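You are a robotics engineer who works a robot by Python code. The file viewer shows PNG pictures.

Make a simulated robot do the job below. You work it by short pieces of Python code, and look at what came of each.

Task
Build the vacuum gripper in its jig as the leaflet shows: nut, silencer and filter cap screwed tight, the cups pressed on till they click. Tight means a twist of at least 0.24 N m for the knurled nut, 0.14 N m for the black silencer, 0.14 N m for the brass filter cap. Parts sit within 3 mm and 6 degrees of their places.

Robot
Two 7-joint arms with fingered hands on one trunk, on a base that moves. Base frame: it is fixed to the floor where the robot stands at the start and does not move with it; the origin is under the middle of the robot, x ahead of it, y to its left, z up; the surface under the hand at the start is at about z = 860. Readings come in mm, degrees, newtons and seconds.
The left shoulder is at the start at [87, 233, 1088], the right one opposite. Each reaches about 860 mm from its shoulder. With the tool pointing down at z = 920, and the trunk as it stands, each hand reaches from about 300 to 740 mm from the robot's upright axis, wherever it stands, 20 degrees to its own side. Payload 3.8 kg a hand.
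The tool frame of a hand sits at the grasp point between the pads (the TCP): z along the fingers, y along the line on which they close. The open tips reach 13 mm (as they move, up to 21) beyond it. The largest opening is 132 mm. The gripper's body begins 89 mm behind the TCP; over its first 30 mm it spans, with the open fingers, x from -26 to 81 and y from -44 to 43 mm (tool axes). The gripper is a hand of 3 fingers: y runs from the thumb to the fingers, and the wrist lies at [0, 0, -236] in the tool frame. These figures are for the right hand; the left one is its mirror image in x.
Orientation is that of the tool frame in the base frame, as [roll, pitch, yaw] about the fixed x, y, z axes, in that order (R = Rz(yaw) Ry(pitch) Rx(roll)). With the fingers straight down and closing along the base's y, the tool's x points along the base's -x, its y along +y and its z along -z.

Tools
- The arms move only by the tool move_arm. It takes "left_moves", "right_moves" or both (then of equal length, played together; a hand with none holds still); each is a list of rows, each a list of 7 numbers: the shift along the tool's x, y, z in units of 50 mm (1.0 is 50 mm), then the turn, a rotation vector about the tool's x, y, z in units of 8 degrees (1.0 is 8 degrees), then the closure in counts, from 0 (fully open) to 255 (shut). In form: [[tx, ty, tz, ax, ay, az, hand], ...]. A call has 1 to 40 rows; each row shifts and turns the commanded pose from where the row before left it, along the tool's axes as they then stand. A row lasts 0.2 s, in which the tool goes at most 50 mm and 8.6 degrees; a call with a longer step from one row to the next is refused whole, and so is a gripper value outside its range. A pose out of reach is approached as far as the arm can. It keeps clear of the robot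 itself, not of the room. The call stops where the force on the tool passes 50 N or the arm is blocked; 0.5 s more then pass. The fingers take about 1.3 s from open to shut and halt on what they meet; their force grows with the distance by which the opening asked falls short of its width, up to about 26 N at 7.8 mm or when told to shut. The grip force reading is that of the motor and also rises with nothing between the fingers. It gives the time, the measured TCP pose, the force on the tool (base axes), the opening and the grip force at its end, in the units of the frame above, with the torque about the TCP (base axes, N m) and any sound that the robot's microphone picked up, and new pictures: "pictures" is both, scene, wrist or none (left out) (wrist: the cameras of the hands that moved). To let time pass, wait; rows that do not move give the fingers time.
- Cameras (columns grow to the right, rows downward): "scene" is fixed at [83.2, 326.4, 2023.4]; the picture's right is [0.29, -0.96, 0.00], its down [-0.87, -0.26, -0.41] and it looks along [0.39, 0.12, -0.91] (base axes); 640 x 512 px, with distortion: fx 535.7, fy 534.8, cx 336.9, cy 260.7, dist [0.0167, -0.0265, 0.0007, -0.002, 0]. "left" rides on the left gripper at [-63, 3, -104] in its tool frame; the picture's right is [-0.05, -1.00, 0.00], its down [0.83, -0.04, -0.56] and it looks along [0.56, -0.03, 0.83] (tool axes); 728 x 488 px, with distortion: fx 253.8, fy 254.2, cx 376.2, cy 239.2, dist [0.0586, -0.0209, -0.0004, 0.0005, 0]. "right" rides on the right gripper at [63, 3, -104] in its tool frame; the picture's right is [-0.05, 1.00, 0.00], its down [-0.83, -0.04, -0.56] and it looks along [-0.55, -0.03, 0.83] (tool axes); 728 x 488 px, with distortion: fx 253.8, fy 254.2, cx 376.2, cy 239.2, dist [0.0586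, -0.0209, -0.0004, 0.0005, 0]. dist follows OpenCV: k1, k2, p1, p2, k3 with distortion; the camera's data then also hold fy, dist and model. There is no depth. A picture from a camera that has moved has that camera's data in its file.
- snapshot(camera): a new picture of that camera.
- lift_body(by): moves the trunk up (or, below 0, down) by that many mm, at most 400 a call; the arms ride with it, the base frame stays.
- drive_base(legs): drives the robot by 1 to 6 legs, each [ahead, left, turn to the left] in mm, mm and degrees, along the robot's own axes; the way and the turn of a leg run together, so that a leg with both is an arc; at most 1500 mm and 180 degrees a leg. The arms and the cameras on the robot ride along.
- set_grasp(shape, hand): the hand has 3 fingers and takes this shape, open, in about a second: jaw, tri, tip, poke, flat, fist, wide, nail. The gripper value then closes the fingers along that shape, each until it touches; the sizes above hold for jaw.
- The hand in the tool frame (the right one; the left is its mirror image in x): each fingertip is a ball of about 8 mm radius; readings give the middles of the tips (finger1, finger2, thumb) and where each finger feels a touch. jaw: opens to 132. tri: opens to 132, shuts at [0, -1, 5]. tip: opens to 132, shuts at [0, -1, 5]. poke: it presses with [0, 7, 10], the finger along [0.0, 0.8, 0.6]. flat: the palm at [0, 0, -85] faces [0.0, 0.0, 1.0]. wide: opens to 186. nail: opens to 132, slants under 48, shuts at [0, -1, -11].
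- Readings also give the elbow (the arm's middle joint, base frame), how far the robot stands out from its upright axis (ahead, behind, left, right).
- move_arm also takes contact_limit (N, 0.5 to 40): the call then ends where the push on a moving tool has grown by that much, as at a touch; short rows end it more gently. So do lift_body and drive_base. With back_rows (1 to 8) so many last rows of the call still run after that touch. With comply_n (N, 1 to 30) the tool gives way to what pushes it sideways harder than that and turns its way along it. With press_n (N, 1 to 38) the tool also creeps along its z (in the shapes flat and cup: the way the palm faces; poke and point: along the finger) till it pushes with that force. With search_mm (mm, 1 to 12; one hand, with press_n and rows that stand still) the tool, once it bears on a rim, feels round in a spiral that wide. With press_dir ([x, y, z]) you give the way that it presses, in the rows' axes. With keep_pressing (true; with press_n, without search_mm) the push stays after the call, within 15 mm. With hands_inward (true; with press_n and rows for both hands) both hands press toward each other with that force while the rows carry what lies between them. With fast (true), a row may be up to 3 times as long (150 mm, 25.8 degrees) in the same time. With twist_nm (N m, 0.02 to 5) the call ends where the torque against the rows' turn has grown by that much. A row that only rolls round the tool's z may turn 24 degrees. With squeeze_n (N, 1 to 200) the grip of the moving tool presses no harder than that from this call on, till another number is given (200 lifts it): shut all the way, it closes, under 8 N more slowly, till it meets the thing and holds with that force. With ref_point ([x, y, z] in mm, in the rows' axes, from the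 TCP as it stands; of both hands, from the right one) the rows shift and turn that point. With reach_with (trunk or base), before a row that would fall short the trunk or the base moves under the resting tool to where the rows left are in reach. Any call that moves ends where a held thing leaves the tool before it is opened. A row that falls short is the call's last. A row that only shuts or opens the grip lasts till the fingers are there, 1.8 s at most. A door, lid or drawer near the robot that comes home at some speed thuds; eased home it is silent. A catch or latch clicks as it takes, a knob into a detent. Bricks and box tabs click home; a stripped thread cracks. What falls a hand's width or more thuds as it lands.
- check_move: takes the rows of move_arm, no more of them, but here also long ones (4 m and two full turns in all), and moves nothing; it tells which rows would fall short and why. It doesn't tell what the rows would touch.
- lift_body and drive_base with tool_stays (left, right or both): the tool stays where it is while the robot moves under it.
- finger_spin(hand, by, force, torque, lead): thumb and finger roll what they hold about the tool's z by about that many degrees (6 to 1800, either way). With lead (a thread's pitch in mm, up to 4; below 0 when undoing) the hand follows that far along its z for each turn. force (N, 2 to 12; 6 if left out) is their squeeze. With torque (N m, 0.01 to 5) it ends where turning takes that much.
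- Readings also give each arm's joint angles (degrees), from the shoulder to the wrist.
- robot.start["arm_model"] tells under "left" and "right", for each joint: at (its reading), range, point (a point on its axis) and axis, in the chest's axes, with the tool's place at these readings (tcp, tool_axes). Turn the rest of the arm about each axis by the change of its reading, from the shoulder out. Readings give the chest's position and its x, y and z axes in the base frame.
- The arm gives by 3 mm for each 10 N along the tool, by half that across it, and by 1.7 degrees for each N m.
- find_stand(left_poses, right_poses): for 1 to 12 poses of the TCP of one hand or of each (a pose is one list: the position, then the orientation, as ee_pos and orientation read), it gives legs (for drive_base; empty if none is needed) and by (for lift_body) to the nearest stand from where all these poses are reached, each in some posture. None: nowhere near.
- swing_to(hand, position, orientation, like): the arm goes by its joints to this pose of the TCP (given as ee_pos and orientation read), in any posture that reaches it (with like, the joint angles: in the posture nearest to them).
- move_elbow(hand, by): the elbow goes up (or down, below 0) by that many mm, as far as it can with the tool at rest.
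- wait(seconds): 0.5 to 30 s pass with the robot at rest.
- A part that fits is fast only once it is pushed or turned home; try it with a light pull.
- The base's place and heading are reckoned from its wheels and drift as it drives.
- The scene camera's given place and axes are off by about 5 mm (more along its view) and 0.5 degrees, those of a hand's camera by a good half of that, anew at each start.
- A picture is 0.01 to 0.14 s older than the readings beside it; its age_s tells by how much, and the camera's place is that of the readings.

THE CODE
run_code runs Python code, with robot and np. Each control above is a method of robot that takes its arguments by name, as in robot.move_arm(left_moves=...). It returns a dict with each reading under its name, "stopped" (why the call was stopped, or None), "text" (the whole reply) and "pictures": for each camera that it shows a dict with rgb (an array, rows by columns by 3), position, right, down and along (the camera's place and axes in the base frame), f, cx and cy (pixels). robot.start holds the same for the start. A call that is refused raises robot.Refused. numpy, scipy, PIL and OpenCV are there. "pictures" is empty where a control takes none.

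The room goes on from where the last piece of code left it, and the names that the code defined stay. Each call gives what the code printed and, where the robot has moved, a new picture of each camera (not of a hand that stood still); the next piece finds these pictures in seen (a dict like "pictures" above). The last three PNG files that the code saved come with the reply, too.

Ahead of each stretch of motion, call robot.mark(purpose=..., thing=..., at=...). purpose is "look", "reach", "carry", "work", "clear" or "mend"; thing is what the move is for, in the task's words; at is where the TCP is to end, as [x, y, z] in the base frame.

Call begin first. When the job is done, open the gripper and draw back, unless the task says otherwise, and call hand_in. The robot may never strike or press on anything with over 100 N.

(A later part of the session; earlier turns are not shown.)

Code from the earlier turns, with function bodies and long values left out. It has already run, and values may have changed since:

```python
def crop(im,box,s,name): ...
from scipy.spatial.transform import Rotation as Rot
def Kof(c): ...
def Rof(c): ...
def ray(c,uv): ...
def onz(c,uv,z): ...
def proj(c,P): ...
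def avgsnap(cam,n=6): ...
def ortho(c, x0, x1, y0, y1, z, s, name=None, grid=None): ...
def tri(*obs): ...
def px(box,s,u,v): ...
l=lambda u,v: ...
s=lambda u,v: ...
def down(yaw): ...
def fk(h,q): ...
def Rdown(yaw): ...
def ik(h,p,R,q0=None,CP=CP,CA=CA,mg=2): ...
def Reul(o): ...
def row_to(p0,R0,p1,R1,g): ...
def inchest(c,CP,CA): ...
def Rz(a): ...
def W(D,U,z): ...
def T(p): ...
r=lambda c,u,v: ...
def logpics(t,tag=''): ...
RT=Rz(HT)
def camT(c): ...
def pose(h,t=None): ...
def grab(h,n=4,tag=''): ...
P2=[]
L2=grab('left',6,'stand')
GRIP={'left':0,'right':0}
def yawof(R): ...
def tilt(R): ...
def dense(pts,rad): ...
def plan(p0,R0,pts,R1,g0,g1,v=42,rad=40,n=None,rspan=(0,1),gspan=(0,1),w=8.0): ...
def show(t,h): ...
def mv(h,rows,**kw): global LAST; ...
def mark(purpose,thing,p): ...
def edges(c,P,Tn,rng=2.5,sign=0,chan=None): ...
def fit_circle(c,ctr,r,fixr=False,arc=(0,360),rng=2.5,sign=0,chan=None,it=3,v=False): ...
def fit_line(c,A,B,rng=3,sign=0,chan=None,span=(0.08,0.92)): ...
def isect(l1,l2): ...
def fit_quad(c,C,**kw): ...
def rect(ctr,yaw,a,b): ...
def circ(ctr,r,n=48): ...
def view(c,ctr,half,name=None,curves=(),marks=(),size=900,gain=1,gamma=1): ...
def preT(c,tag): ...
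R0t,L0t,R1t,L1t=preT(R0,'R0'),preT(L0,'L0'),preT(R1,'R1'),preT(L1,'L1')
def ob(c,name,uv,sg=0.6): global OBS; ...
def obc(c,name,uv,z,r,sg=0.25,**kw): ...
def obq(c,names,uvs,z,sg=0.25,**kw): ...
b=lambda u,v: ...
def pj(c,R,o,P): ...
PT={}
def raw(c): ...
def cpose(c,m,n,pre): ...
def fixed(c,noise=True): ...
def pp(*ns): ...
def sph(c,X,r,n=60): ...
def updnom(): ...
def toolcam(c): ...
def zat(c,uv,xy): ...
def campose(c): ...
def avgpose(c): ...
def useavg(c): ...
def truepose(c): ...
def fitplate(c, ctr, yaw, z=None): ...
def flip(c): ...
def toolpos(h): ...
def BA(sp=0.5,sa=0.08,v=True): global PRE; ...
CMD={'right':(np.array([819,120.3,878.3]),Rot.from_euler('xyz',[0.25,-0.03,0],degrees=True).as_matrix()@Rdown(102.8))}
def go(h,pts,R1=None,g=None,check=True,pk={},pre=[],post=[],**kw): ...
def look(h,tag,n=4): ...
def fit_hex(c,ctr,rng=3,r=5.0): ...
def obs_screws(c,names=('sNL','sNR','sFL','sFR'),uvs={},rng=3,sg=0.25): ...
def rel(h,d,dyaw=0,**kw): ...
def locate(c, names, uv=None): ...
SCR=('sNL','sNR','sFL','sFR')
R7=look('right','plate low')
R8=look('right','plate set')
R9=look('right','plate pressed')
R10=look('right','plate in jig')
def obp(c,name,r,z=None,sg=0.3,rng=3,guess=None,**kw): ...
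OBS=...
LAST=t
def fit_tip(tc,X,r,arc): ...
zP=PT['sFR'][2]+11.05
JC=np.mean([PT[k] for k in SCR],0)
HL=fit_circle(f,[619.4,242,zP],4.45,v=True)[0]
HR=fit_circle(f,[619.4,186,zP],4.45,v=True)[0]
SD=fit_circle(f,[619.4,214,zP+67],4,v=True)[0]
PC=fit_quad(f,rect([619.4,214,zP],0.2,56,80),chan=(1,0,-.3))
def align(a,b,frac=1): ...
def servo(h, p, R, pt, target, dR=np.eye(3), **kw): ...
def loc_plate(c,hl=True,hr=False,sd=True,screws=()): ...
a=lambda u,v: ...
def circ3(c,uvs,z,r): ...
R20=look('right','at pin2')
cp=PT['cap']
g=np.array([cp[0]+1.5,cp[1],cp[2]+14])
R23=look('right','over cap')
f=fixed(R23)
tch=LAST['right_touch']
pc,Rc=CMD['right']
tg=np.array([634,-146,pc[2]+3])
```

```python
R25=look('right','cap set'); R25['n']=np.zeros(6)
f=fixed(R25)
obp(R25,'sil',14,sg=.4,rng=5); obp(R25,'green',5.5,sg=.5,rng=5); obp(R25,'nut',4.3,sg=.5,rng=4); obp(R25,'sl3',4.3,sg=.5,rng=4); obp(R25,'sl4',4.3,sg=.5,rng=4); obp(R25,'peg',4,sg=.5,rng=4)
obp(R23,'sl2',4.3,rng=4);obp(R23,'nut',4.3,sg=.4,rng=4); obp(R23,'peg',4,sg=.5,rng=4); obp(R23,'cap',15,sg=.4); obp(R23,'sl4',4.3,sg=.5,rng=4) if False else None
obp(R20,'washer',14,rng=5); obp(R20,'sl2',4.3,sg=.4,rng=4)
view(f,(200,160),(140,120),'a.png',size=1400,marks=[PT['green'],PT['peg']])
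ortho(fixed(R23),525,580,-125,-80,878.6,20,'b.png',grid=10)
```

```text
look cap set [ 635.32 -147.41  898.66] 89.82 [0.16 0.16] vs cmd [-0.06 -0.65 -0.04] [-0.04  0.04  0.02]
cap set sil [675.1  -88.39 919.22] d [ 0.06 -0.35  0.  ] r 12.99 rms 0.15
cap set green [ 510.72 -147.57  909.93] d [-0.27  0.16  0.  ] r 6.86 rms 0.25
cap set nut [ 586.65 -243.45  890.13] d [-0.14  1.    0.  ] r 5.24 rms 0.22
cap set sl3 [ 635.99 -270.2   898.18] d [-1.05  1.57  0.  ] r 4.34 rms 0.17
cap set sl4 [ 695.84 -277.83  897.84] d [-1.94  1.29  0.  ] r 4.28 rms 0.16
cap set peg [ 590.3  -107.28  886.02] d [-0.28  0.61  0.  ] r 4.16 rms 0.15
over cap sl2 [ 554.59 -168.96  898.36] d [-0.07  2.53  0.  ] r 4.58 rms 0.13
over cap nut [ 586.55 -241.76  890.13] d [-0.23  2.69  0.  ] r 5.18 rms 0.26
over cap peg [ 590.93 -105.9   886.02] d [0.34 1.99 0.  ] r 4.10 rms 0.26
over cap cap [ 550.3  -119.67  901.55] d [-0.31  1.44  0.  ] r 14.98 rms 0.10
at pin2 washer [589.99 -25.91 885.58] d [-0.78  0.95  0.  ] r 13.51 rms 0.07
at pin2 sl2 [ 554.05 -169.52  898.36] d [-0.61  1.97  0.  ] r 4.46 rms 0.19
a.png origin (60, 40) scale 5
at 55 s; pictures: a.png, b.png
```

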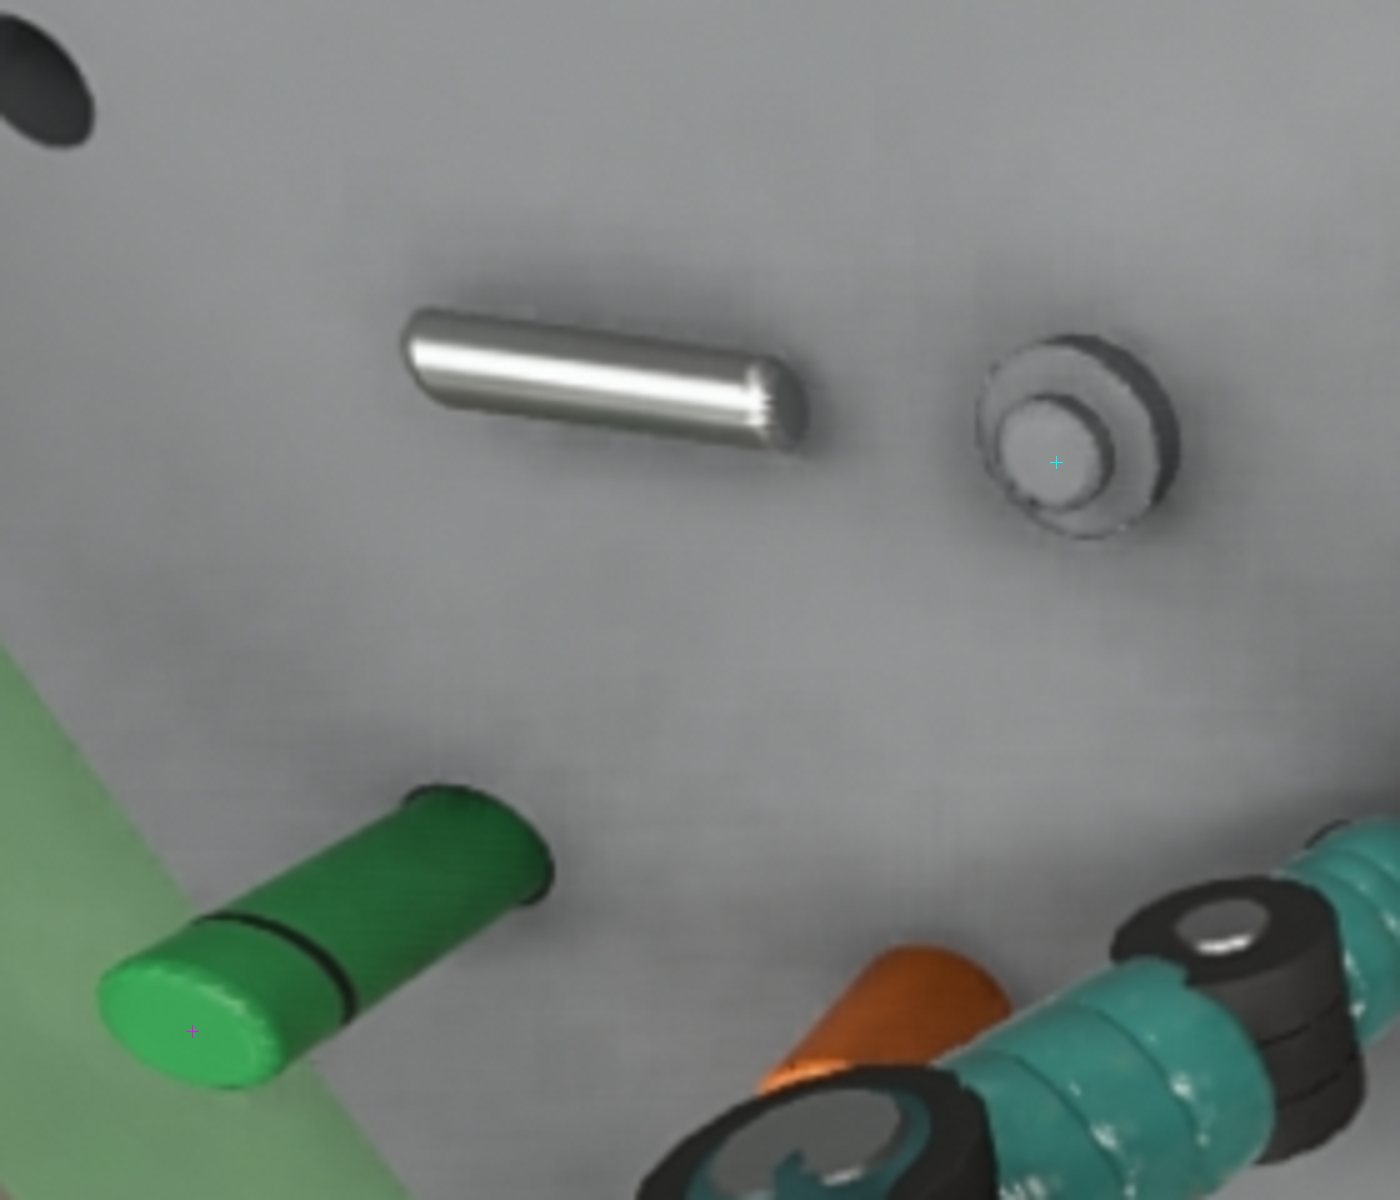

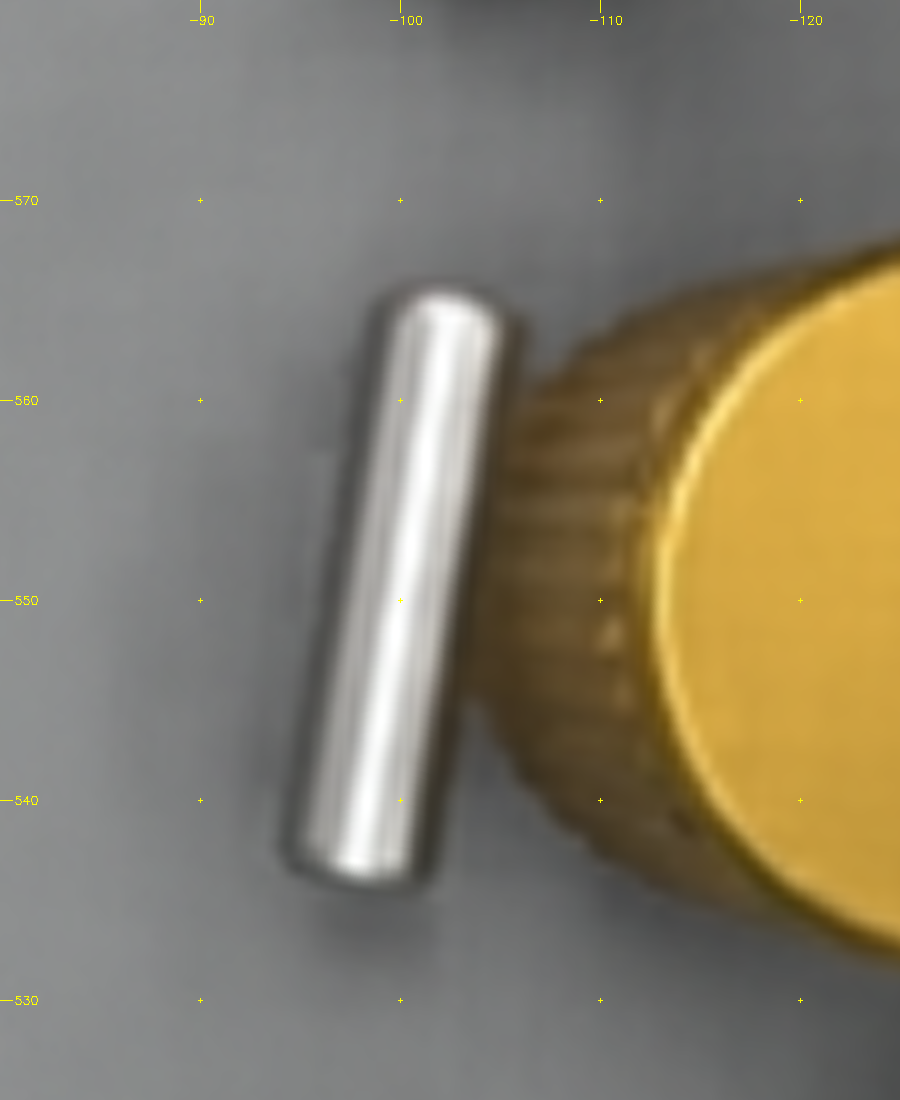

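```python
OBS=[o for o in OBS if not o[1].startswith('j')]
for c in (R7,R8,R9): OBS=[o for o in OBS if o[0] is not c]
BA(v=True)
def relandmarks():
    global JC,zP,HL,HR,SD,PC
    f=fixed(R10); zP=PT['sFR'][2]+11.05; JC=np.mean([PT[k] for k in SCR],0)
    HL=fit_circle(f,[619.4,242,zP],4.45)[0]; HR=fit_circle(f,[619.4,186,zP],4.45)[0]; SD=fit_circle(f,[619.4,214,zP+67],4)[0]
    PC=fit_quad(f,rect([619.4,214,zP],0.2,56,80),chan=(1,0,-.3)); PT['jHL'],PT['jHR'],PT['jSD']=HL,HR,SD; print(JC,HL,HR,SD)
relandmarks(); pp('tNL','green','white','sl1','sl2','sl3','sl4','nut','washer','sil')
CPt=RT.T@np.array(LAST['chest position']); CAt=RT.T@np.array(LAST['chest axes']).T
def Rhor(hd,pitch=0,roll=0):
    # left hand: x down, z along heading hd; pitch>0 raises the wrist; roll>0 lifts the finger side
    z=np.array([1.,0,0]); x=np.array([0,0,-1.]); R=np.c_[x,np.cross(z,x),z]
    return Rz(hd)@Rot.from_euler('y',pitch,degrees=True).as_matrix()@Rot.from_euler('x',roll,degrees=True).as_matrix()@R
def armpts(h,q): return np.array([CPt+CAt@x for x in fk(h,q)[2]])
q=np.array(LAST['left_joint angles']); print(pose('left'),q)
for nm,p,R in [('pick hi',[558,-101,960],Rdown(171)),('pick',[558,-101,878],Rdown(171))]+[('h%d'%hd,[619,250,905],Rhor(hd,5,5)) for hd in (-30,-45,-60,-75)]:
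    q1,e=ik('left',p,R,q,CPt,CAt); print(nm,'%.1f'%e,q1.round(),'elbow',armpts('left',q1)[3],'wrist',armpts('left',q1)[5])
```

```text
right [-1.48  4.07 -0.84  0.25  0.07 -0.2 ] +- [0.26 1.12 1.7  0.05 0.06 0.06] [  60.44    2.38 -107.62]
left [ 1.32  0.1   5.18 -0.42 -0.02  0.15] +- [1.02 1.57 1.77 0.15 0.1  0.1 ] [ -59.54    1.7  -100.27]
scene [ 0.13 -4.74 -7.97  0.31 -0.12 -0.71] +- [3.74 4.35 2.38 0.2  0.18 0.12] 
pre [-0.98  0.88  0.08] cost 154.431785979432 dof 325
right above plate n [ 0.12  0.18  0.49 -0.07 -0.   -0.02] rms 0.29 []
right stand n [-0.36  0.33  0.23  0.01 -0.01  0.08] rms 0.29 []
right R1 n [-0.14  0.2  -0.61  0.05  0.18 -0.02] rms 0.46 [('peg', 1.7)]
right R0 n [ 0.22 -0.11  0.04  0.01 -0.01 -0.01] rms 0.65 [('pNR', 1.8)]
left L0 n [ 0.47  0.17  0.66 -0.03 -0.04  0.04] rms 0.54 [('white', 1.4)]
left L1 n [-0.55 -0.26 -0.81  0.03  0.07 -0.01] rms 0.63 []
scene S0 n [ 0.   -0.    0.04 -0.   -0.01  0.01] rms 0.33 []
left stand n [-0.06  0.06  0.03  0.01 -0.01 -0.04] rms 0.29 []
right at plate n [-0.23  0.12 -0.35  0.    0.05  0.02] rms 0.21 []
right plate over jig n [ 0.83  0.03  0.31 -0.02 -0.03  0.01] rms 0.14 []
right plate in jig n [-0.05 -0.58 -0.4   0.02 -0.05 -0.01] rms 0.23 []
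right over pin1 n [-0.51  0.39 -0.48 -0.    0.06 -0.03] rms 0.21 []
right pin1 over hole n [ 0.19  0.15 -0.04  0.01 -0.01 -0.01] rms 0.03 []
right pin1 low n [ 0.51  0.11 -0.17  0.   -0.04 -0.01] rms 0.06 []
right pin1 lower n [-0.4   0.5   0.31  0.04  0.03 -0.01] rms 0.06 []
right pin1 in n [-0.19 -0.61 -0.11 -0.04  0.01  0.02] rms 0.05 []
right cap set n [-0.06  0.29  0.13 -0.04 -0.02  0.01] rms 0.20 []
right over cap n [-0.08 -0.72  0.43 -0.07  0.01 -0.01] rms 0.25 []
right at pin2 n [ 0.29 -0.28  0.31 -0.02 -0.02 -0.01] rms 0.05 []
[619.86 213.71 873.92] [619.3  241.88 885.03] [619.44 185.96 885.03] [619.44 213.94 952.03]
tNL      [475.57  23.11 875.01] +- [0.41 0.47 2.05]
green    [ 510.65 -147.19  910.27] +- [0.46 0.52 2.04]
white    [ 510.75 -217.32  909.85] +- [0.54 0.66 2.05]
sl1      [674.88 -40.69 898.88] +- [0.6  0.56 2.07]
sl2      [ 554.3  -170.71  898.6 ] +- [0.44 0.59 2.05]
sl3      [ 635.8  -270.86  898.43] +- [0.65 0.85 2.1 ]
sl4      [ 695.76 -278.17  898.38] +- [0.77 0.94 2.13]
nut      [ 586.27 -243.79  890.36] +- [0.53 0.73 2.07]
washer   [590.54 -26.51 885.96] +- [0.35 0.44 2.03]
sil      [675.21 -88.34 919.25] +- [0.45 0.48 2.04]
(array([ 595.76,  523.27, 1202.6 ]), array([[-0.99, -0.17, -0.  ],
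       [-0.17,  0.99,  0.  ],
       [ 0.  ,  0.  , -1.  ]])) [ 111.7   77.4  -64.7   82.4  107.6 -115.7  125.7]
pick hi 0.0 [117. -12. -75.  52.  97. -87. 159.] elbow [ 467.4   183.75 1206.86] wrist [ 558.04 -101.04 1196.33]
pick 0.0 [111. -16. -83.  50.  96. -79. 158.] elbow [ 463.73  177.99 1166.08] wrist [ 558.04 -101.03 1114.34]
h-30 0.0 [ 15.  41. -36. 125. -12. -18. 130.] elbow [185.52 558.63 908.81] wrist [415.08 367.71 925.55]
h-45 0.0 [ 35.  61. -57. 119.  97.  11.  40.] elbow [ 261.49  630.81 1009.28] wrist [452.43 416.4  925.59]
h-60 0.0 [ 23.  45. -28. 108. 121. -32.   8.] elbow [230.28 580.25 933.68] wrist [501.17 453.84 925.63]
h-75 0.0 [ 29.  38. -21.  95. 121. -58.   5.] elbow [268.19 551.08 919.64] wrist [557.95 477.39 925.63]
at 55 s; pictures: none, as the robot has not moved
```

```python
f=fixed(R25); a=lambda u,v:px((60,40),5,u,v)
e0=onz(f,[a(425,357)],879); e1=onz(f,[a(785,408)],879); print(e0,e1,np.linalg.norm(e1-e0),np.degrees(np.arctan2(*(e1-e0)[1::-1])))
pinc=np.array([550.9,-101.2,879.0]); pina=-9.0
CMD['left']=avgpose(L2)
def both(rl,rr,**kw):
    global LAST
    n=max(len(rl),len(rr)); rl=rl+[[0]*6+[rl[-1][6]]]*(n-len(rl)); rr=rr+[[0]*6+[rr[-1][6]]]*(n-len(rr))
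    c=robot.check_move(left_moves=rl,right_moves=rr)['text']
    if not c.startswith('every row'): print('CHECK',c); return None
    t=robot.move_arm(left_moves=rl,right_moves=rr,**kw); LAST=t; GRIP['left']=rl[-1][6]; GRIP['right']=rr[-1][6]; show(t,'left'); show(t,'right'); return t
pl,Rl=CMD['left']; gl=pinc+Rz(pina)@[5,0,0]; gl[2]=925
rl=plan(pl,Rl,[[570,100,1080],[gl[0],gl[1]+10,990],gl],Rdown(171),0,195,v=44,rad=60)
pr,Rr=CMD['right']; gr=np.array([625,-320,1000.])
rr=[[0,0,0,0,0,0,165]]+plan(pr,Rr,[pr+[0,0,45],gr],Rdown(185),165,60,v=44,rad=25,rspan=(.2,1),gspan=(.3,1))
print(len(rl),len(rr),robot.check_move(left_moves=rl+[[0,0,47/50,0,0,0,195]])['text'])
```

```text
[535.39 -98.5  879.  ] [ 564.8  -103.64  879.  ] 29.856118179017617 -9.91836388889893
18 18 every row is in reach
left fingertips at the last pose, as now bent (base frame): [[542.0, 210.0, 874.0], [519.0, 204.0, 874.0], [570.0, 63.0, 875.0]]
at 55 s; pictures: scene
```

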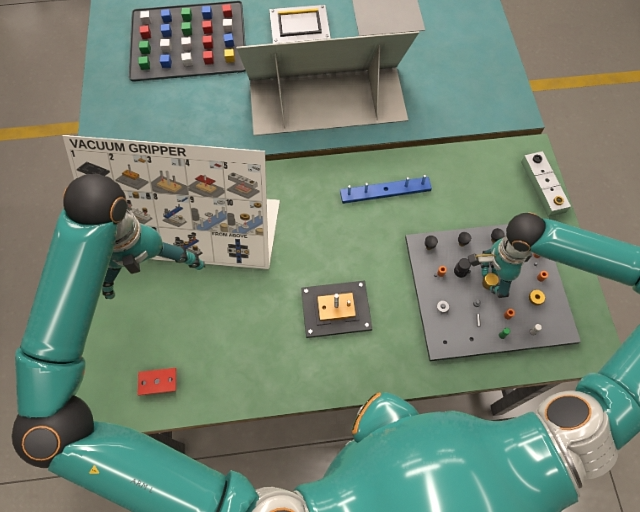

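```python
mark('mend','dropped dowel pin',[gl[0],gl[1],878])
t=robot.set_grasp(shape='nail',hand='left'); LAST=t; GRIP['left']=0
t=both(rl,rr)
if t: CMD['left']=(gl,Rdown(171)); CMD['right']=(gr,Rdown(185))
L3=look('left','over lying pin',6); R26=look('right','parked',4)
```

```text
left p [ 554.46 -103.59  923.8 ] yaw 171.2 tilt [ 0.2  -0.03] F [-0.2  -0.46 -0.1 ] M [ 0.03  0.02 -0.02] w 29.8 gf 0.1 stop: None
   > left joints allow a turn about the tool's z of: [330.0, -10.0]
   > right joints allow a turn about the tool's z of: [240.0, -100.0]
   tips [[-11.7, 22.2, -10.7], [11.8, 22.1, -11.1], [0.4, -22.9, -12.0]] q [117.4, -13.2, -83.5, 51.9, 102.9, -80.2, 158.9]
right p [ 625.94 -320.23 1000.  ] yaw 185.6 tilt [-0.11  0.09] F [ 0.47 -0.65  0.2 ] M [0.01 0.02 0.04] w 100.1 gf 0.0 stop: None
   > left joints allow a turn about the tool's z of: [330.0, -10.0]
   > right joints allow a turn about the tool's z of: [240.0, -100.0]
   tips [[11.7, 59.0, 4.7], [-13.0, 57.7, 5.3], [0.5, -58.4, 4.7]] q [54.3, 112.5, -48.7, 106.1, 108.9, -79.6, -72.6]
look over lying pin [ 555.3  -103.05  923.72] 171.21 [ 0.16 -0.03] vs cmd [-0.54 -1.07 -1.28] [-0.03 -0.16  0.21]
look parked [ 625.8  -320.63  999.55] 185.44 [-0.12  0.08] vs cmd [ 0.8  -0.63 -0.45] [0.08 0.12 0.44]
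at 60 s; pictures: scene, right, left
```

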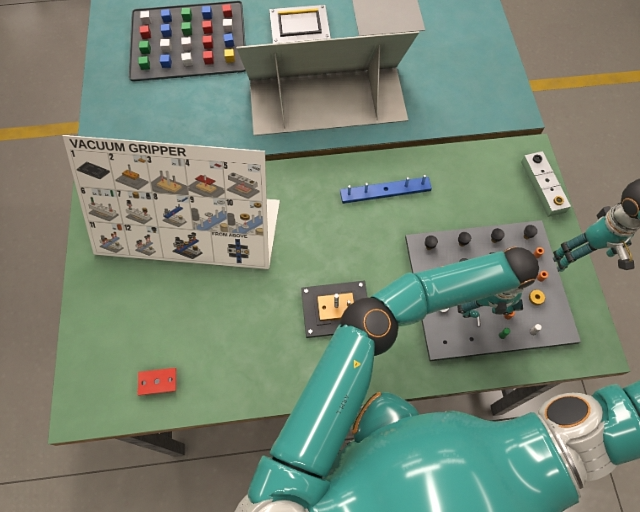

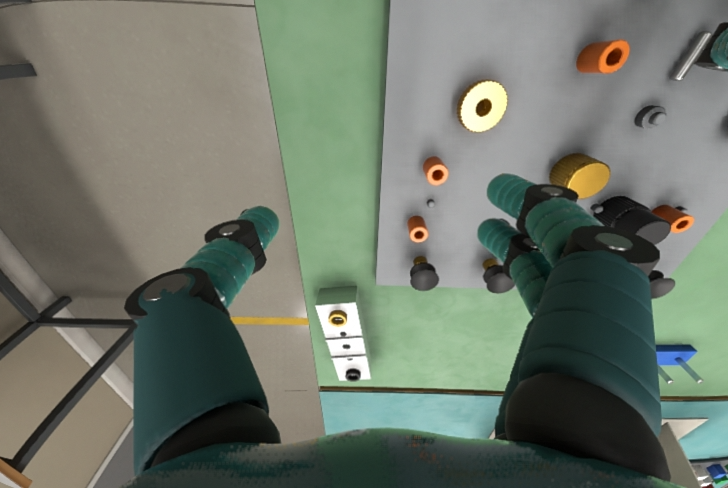

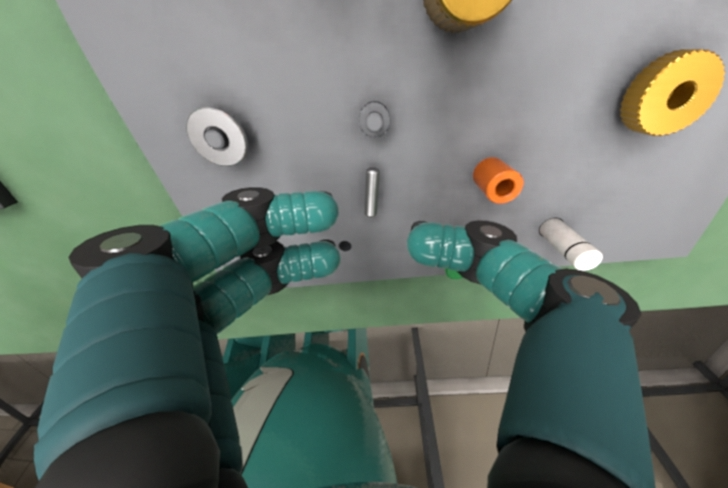

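```python
updnom()
for c in P2+[R0t,L0t,R1t,L1t]:
    if c['cam']!='scene': useavg(c)
f=fixed(L3)
obp(L3,'washer',13.5,guess=onz(f,[(216,136)],PT['washer'][2])); obp(L3,'peg',4.1,guess=onz(f,[(375,122)],PT['peg'][2]),sg=.5); obp(L3,'sl2',4.4,guess=onz(f,[(505,187)],PT['sl2'][2])); obp(L3,'nut',5.2,guess=onz(f,[(682,94)],PT['nut'][2])); obp(L3,'white',6.5,guess=onz(f,[(588,259)],PT['white'][2]),sg=.5)
obp(R26,'nut',5.2,rng=4); obp(R26,'sl2',4.4,rng=4); obp(R26,'sl3',4.4,rng=4); obp(R26,'sl4',4.4,rng=4); obp(R26,'sl1',4.4,rng=4); obp(R26,'peg',4.1,rng=4,sg=.5); obp(R26,'c4',14,rng=4,sg=.5)
view(f,(375,220),(110,80),'a.png',size=1540)
view(fixed(R26),(365,320),(70,70),'b.png',size=1120,marks=[PT[k] for k in('portB','portK','bodyC','boNL','boNR','boFL','tFR')])
```

```text
left 4 [ -62.83    3.52 -104.46] [0.94 0.69 0.38] [0.05 0.08 0.03]
right 28 [  63.52    3.02 -104.24] [0.9  0.9  0.65] [0.08 0.08 0.1 ]
over lying pin washer [591.59 -26.77 885.96] d [-0.97  0.19  0.  ] r 13.55 rms 0.20
over lying pin peg [ 591.82 -107.13  887.15] d [0.19 0.48 0.  ] r 3.82 rms 0.15
over lying pin sl2 [ 555.39 -171.09  898.6 ] d [-0.11  0.32  0.  ] r 4.56 rms 0.10
over lying pin nut [ 587.59 -244.56  890.36] d [-0.32  0.5   0.  ] r 5.27 rms 0.19
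over lying pin white [ 511.3  -218.58  909.85] d [-0.8 -0.2  0. ] r 7.46 rms 0.29
parked nut [ 586.48 -243.23  890.36] d [0.21 0.56 0.  ] r 5.71 rms 0.10
parked sl2 [ 554.24 -170.85  898.6 ] d [-0.06 -0.15  0.  ] r 4.61 rms 0.18
parked sl3 [ 635.98 -270.04  898.43] d [0.17 0.82 0.  ] r 4.60 rms 0.12
parked sl4 [ 695.7  -277.21  898.38] d [-0.06  0.96  0.  ] r 4.55 rms 0.09
parked sl1 [673.61 -41.39 898.88] d [-1.27 -0.69  0.  ] r 4.44 rms 0.18
parked peg [ 589.5  -109.96  887.15] d [-1.06 -2.99  0.  ] r 4.53 rms 0.30
parked c4 [ 745.66 -265.95  908.11] d [0.1  0.62 0.  ] r 14.81 rms 0.29
a.png origin (265, 140) scale 7
b.png origin (295, 250) scale 8
at 60 s; pictures: a.png, b.png
```

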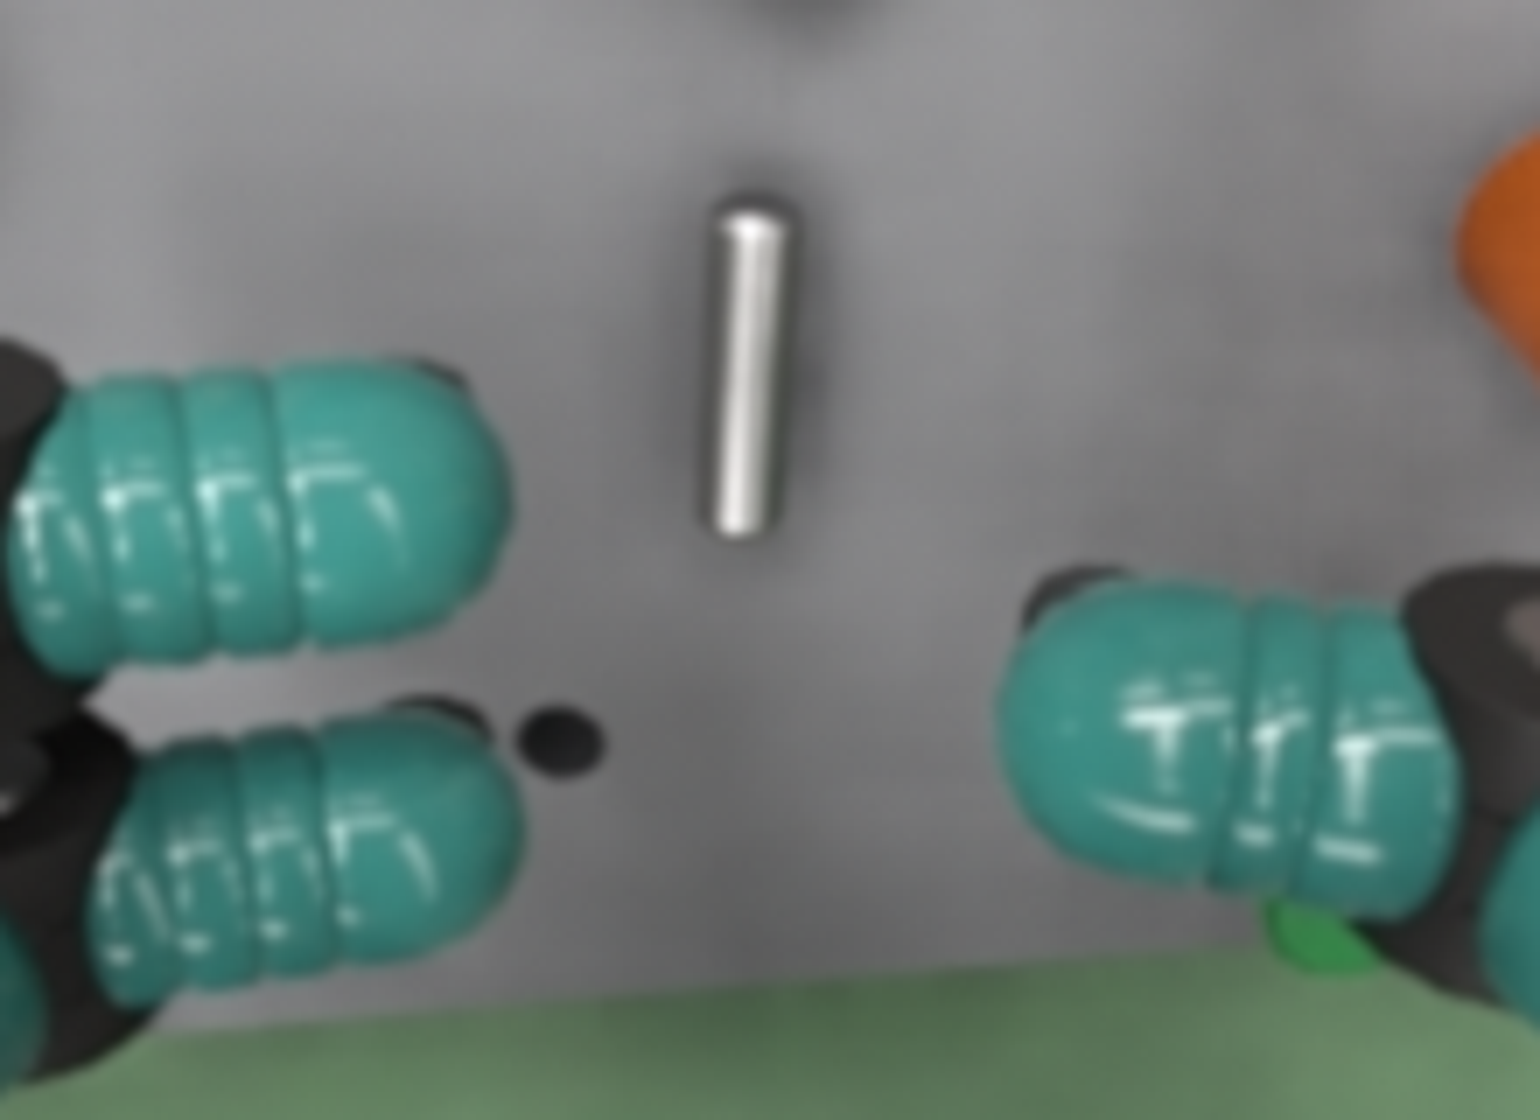

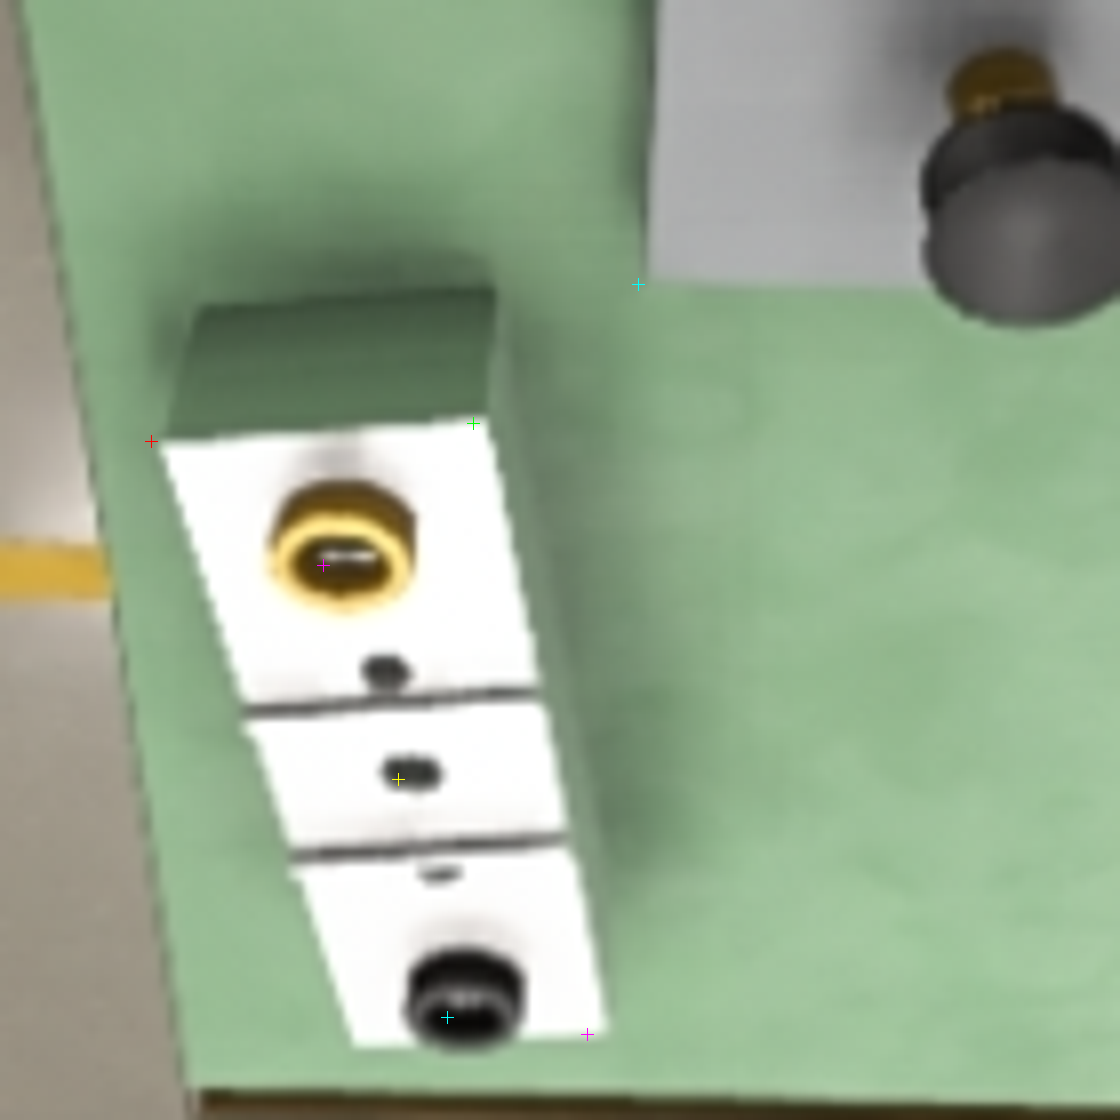

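```python
OBS=[o for o in OBS if not(o[0] is R26 and o[1]=='peg')]
a=lambda u,v:px((295,250),8,u,v)
for n,q in dict(portB=a(341,564),portK=a(465,1016),bodyC=a(412,773),boNR=a(162,443),boNL=a(488,419),boFL=a(608,1036),boFR=a(354,1048),tFR=a(648,280)).items(): ob(R26,n,q,.5)
BA(v=False); relandmarks(); print(L3['n']); pp('portB','portK','bodyC','boNL','boNR','boFL','boFR','tNL','peg')
tc=toolcam(L3)
for X,r_,arc in [([-12,22,-11],7.5,(-30,100)),([12,22,-11],7.5,(-30,100)),([0,-23,-11.5],8,(90,210))]: print(fit_tip(tc,X,r_,arc))
p,R=truepose(L3); print(p,yawof(R))
zt=(R.T@(np.array([551,-101,PT['tNL'][2]+4])-p))[2]
a=lambda u,v:px((265,140),7,u,v)
e0=onz(tc,[a(753,212)],zt); e1=onz(tc,[a(738,530)],zt); print(e0,e1,(e0+e1)/2,p+R@((e0+e1)/2))
```

```text
right [-0.8   4.12 -1.26  0.2   0.07 -0.18] +- [0.24 1.11 1.66 0.05 0.05 0.05] [  60.84    2.08 -107.58]
left [ 1.14  1.    5.77 -0.33 -0.02  0.17] +- [0.59 1.25 1.68 0.12 0.08 0.08] [ -58.86    2.17 -100.22]
scene [ 2.15 -6.99 -7.21  0.22 -0.21 -0.7 ] +- [3.56 4.05 2.28 0.19 0.17 0.11] 
pre [-0.44  0.98  0.12] cost 168.40069536899605 dof 362
[619.98 213.9  874.16] [619.42 242.05 885.29] [619.59 186.18 885.29] [619.57 214.16 952.29]
[-0.13  0.24 -0.15  0.05 -0.   -0.03]
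portB    [ 825.83 -361.48  898.4 ] +- [2.01 0.88 2.58]
portK    [ 951.04 -342.83  899.  ] +- [2.26 0.9  2.45]
bodyC    [ 888.51 -352.24  891.84] +- [2.16 0.89 2.54]
boNL     [ 799.53 -339.05  892.5 ] +- [1.83 0.77 2.59]
boNR     [ 808.81 -389.09  890.09] +- [1.76 0.94 2.42]
boFL     [ 969.69 -315.68  892.01] +- [2.25 0.88 2.45]
boFR     [ 975.26 -364.98  892.49] +- [2.5  1.04 2.6 ]
tNL      [475.91  23.3  875.42] +- [0.37 0.42 2.  ]
peg      [ 590.87 -106.58  887.52] +- [0.31 0.35 2.04]
(array([-11.01,  23.38,   8.18]), np.float64(0.10313818467554373))
(array([12.54, 23.53,  8.34]), np.float64(0.13683172017438805))
(array([  2.08, -23.3 ,   9.02]), np.float64(0.065874388530618))
[ 554.97 -102.82  923.6 ] 171.1771007876281
[-9.45  1.74 44.17] [20.26  1.92 44.17] [ 5.4   1.83 44.17] [ 550.04 -100.17  879.41]
at 60 s; pictures: none, as the robot has not moved
```

```python
pl,Rl=CMD['left']; d=R@np.array([-0.5,1.3,0]); d[2]=0
go('left',[pl+d+[0,0,-10],pl+d+[0,0,-45]],Rl,g=216,pk=dict(v=14,rad=5,gspan=(0,.5)))
t=mv('left',[[0,0,0,0,0,0,216]]*5,press_n=3); CMD['left']=pose('left')
L4=look('left','nails down',6); tc=toolcam(L4)
view(tc,(375,230),(80,70),'a.png',size=1280)
```

```text
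left p [ 557.55 -101.36  881.6 ] yaw 171.3 tilt [ 0.1  -0.02] F [ 0.02 -0.45  0.3 ] M [-0.03 -0.01  0.  ] w 19.4 gf 0.0 stop: None
   > left joints allow a turn about the tool's z of: [330.0, -10.0]
   tips [[-12.3, 17.7, -11.3], [12.4, 19.0, -11.5], [0.3, -19.3, -12.3]] q [113.7, -15.5, -87.7, 49.8, 101.9, -76.4, 157.9]
left p [ 557.12 -100.84  875.3 ] yaw 171.3 tilt [ 0.1  -0.02] F [-0.56  0.47 -0.2 ] M [-0.   -0.01 -0.02] w 19.6 gf 0.2 stop: None
   > left joints allow a turn about the tool's z of: [330.0, -10.0]
   tips [[-12.3, 17.7, -11.3], [12.4, 19.0, -11.5], [0.3, -19.3, -12.3]] q [113.1, -15.8, -88.0, 49.4, 101.6, -76.1, 157.8]
look nails down [ 557.05 -101.41  875.95] 171.30 [ 0.02 -0.03] vs cmd [-0.08 -0.57  0.65] [-0.02  0.08 -0.  ]
a.png origin (295, 160) scale 8
at 63 s; pictures: scene, left, a.png
```

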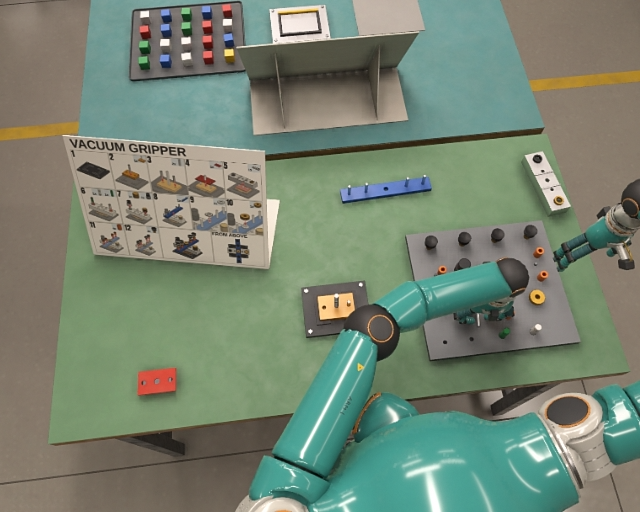

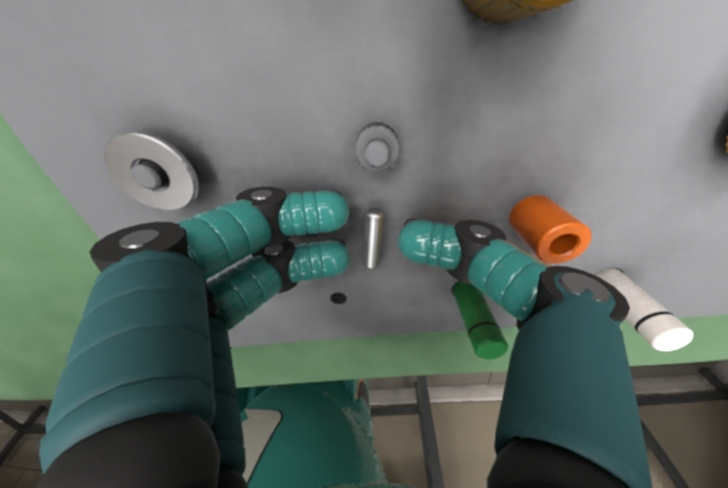

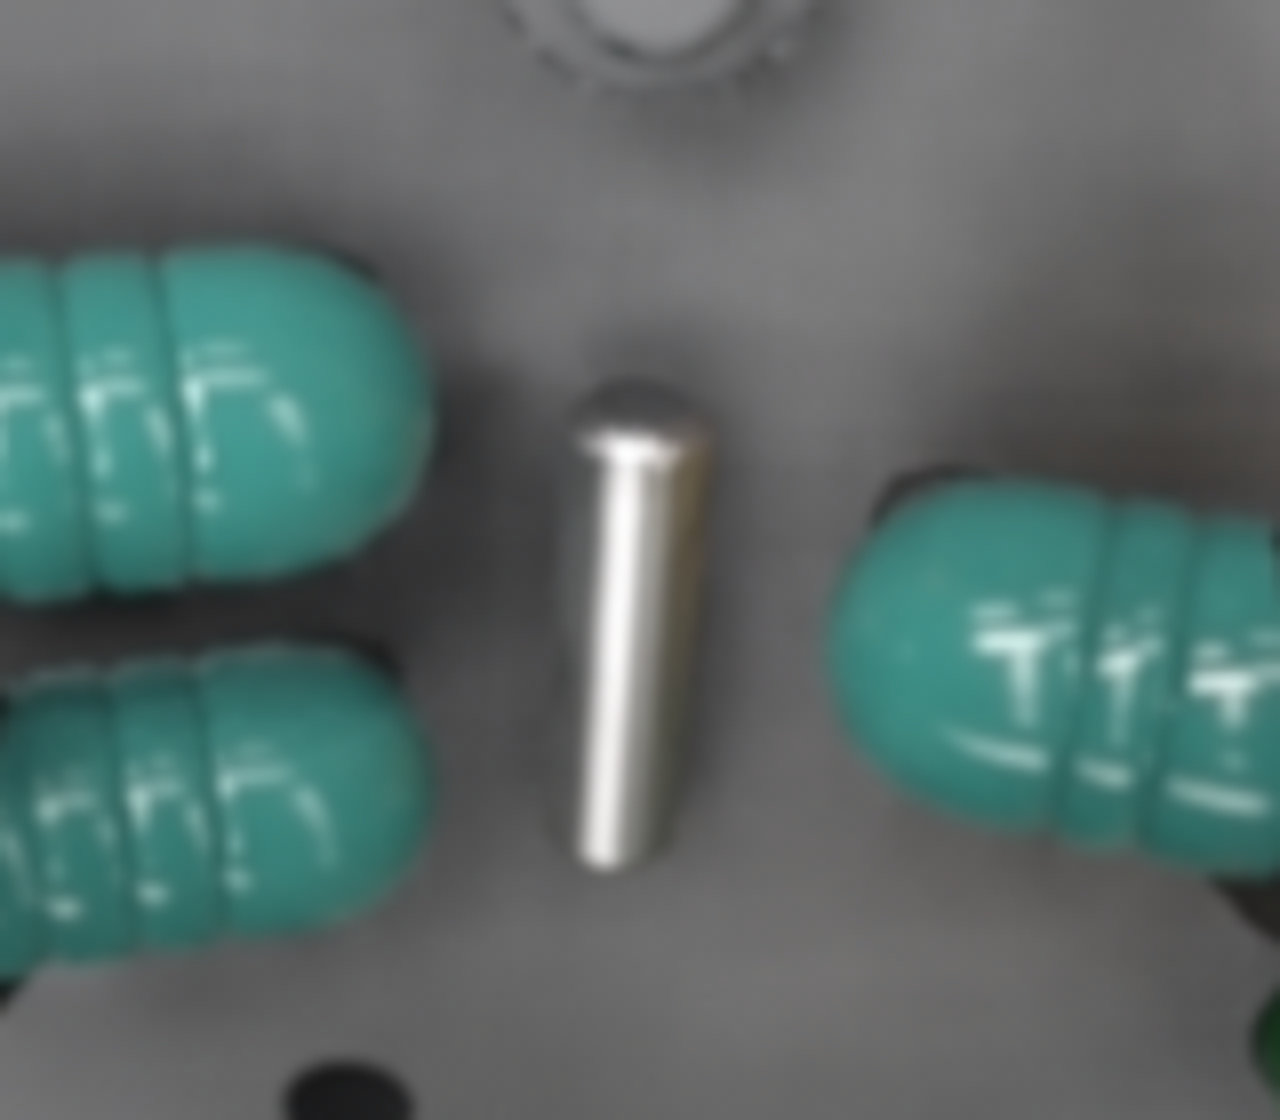

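```python
f=fixed(L4)
obp(L4,'washer',13.5,rng=5); obp(L4,'peg',4.0,sg=.5,rng=5); obp(L4,'sl2',4.4,rng=5); obp(L4,'white',7,sg=.5,rng=5); obp(L4,'green',6.5,sg=.5,rng=5)
locate(L4,('washer','peg','sl2','white','green')); p,R=truepose(L4); print(p)
zt=p[2]-PT['tNL'][2]-4; print(zt, R.T@(np.array([550.04,-100.17,879.41])-p))
def cyl_curves(tc,A,B,r):
    A=np.array(A,float);B=np.array(B,float); d=(B-A)/np.linalg.norm(B-A); v=tc['position']-(A+B)/2; e1=np.cross(d,v); e1/=np.linalg.norm(e1); e2=np.cross(d,e1)
    a=np.linspace(0,2*np.pi,41); ring=r*(np.outer(np.cos(a),e1)+np.outer(np.sin(a),e2))
    return np.vstack([A+ring,B+ring,B+ring[:21],A+ring[20:21]])
tc=toolcam(L4)
view(tc,(375,230),(80,70),'a.png',size=1280,curves=[cyl_curves(tc,[-6.8,0.4,zt],[20.8,0.6,zt],4)]+[sph(tc,np.array(x),8) for x in LAST['left_fingertips']])
```

```text
nails down washer [591.23 -25.15 886.15] d [0.51 1.15 0.  ] r 14.09 rms 0.22
nails down peg [ 591.05 -106.02  887.52] d [0.18 0.55 0.  ] r 4.08 rms 0.13
nails down sl2 [ 554.51 -170.26  898.94] d [-0.12 -0.03  0.  ] r 4.53 rms 0.08
nails down white [ 510.05 -218.53  910.36] d [-1.08 -1.58  0.  ] r 8.29 rms 0.42
nails down green [ 509.54 -147.01  910.63] d [-1.48 -0.22  0.  ] r 6.98 rms 0.26
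n [-0.72 -0.63 -0.81  0.06 -0.08  0.01] res [-0.07  1.11 -0.14 -1.11  1.74  0.18 -1.98  0.21 -0.7  -1.33]
[ 556.47 -101.94  875.07]
-4.347767861342049 [ 6.62  0.78 -4.35]
a.png origin (295, 160) scale 8
at 63 s; pictures: a.png
```

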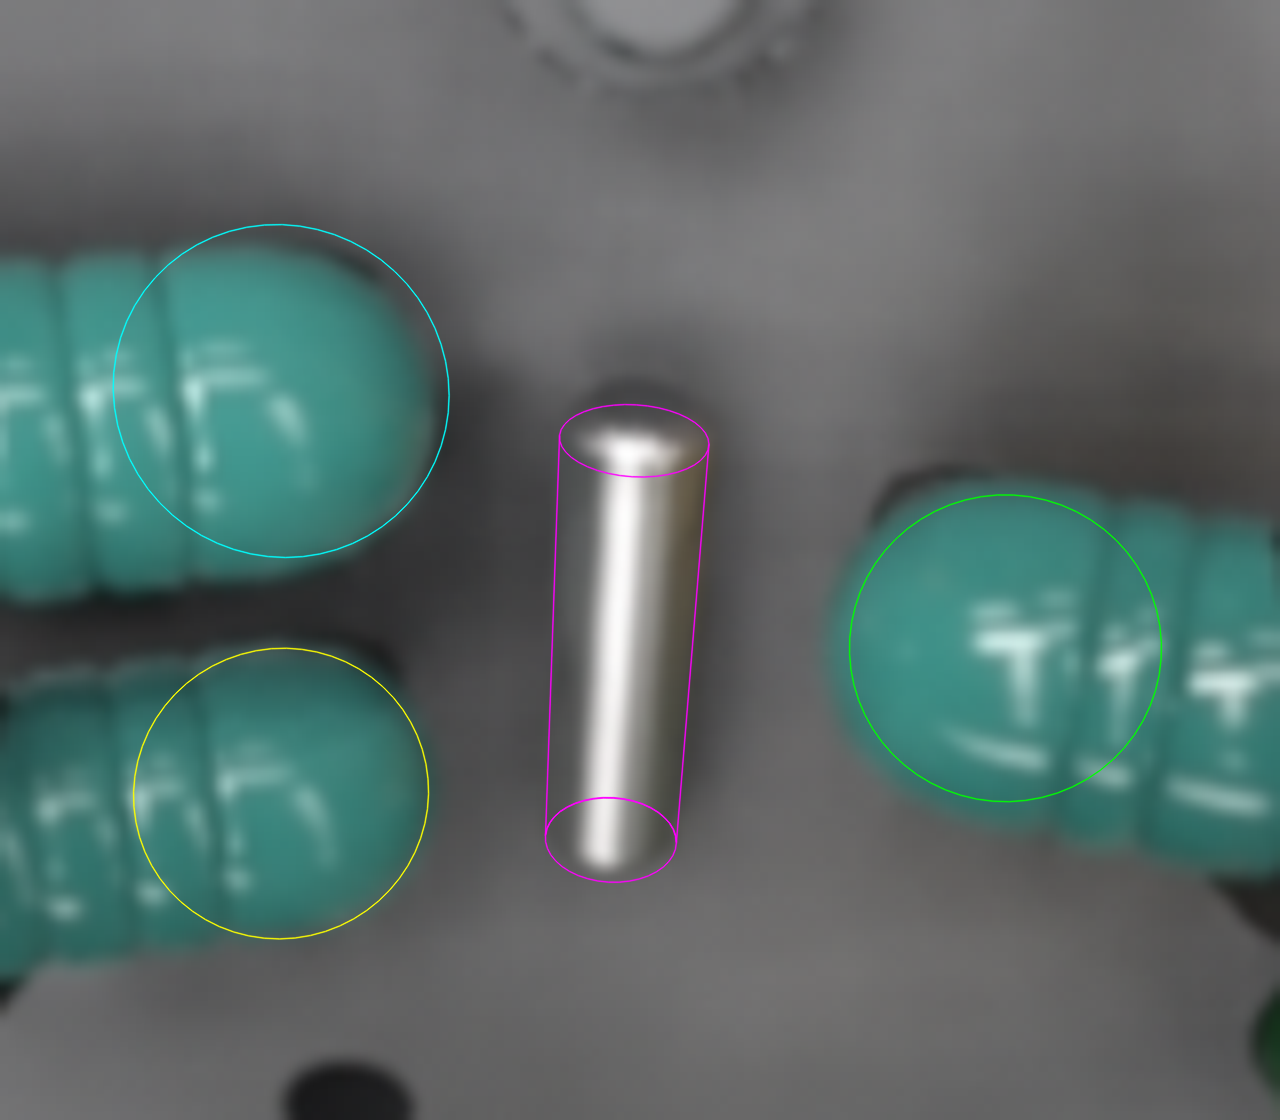

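```python
t=mv('left',[[1.3/50,0,1.0/50,0,0,0,216]]+[[0,0,0,0,0,0,216]]*6,press_n=3); CMD['left']=pose('left')
L5=look('left','nails on tray',4)
for n_,r_,s_ in (('washer',13.5,.3),('peg',4,.5),('sl2',4.4,.3)): obp(L5,n_,r_,rng=6,sg=s_)
locate(L5,('washer','peg','sl2')); p,R=truepose(L5); print(p,R.T@(np.array([550.04,-100.17,879.41])-p))
```

```text
left p [ 556.27 -101.77  871.  ] yaw 171.3 tilt [ 0.2  -0.03] F [-0.26 -0.1   3.1 ] M [ 0.02 -0.01  0.  ] w 20.2 gf 0.0 stop: None
   > left_touch: [[-10.7, 16.7, -3.0], [11.8, 17.4, -2.9], [0.7, -19.5, -2.8]]
   > left joints allow a turn about the tool's z of: [330.0, -10.0]
   tips [[-12.3, 17.7, -11.3], [12.4, 19.0, -11.5], [0.3, -19.3, -12.3]] q [112.6, -15.9, -88.3, 49.6, 101.2, -75.8, 158.1]
look nails on tray [ 556.44 -101.38  871.31] 171.27 [ 0.15 -0.04] vs cmd [0.17 0.39 0.31] [-0.01  0.05 -0.03]
nails on tray washer [592.03 -24.91 886.15] d [1.31 1.39 0.  ] r 14.17 rms 0.24
nails on tray peg [ 591.82 -106.24  887.52] d [0.95 0.34 0.  ] r 4.08 rms 0.13
nails on tray sl2 [ 555.14 -170.6   898.94] d [ 0.52 -0.36  0.  ] r 4.56 rms 0.12
n [-1.34 -0.33 -1.   -0.02  0.03  0.09] res [ 0.48  0.72 -0.56 -1.04 -0.02  0.07]
[ 555.04 -101.84  870.34] [ 5.17  0.89 -9.08]
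at 65 s; pictures: scene, left
```

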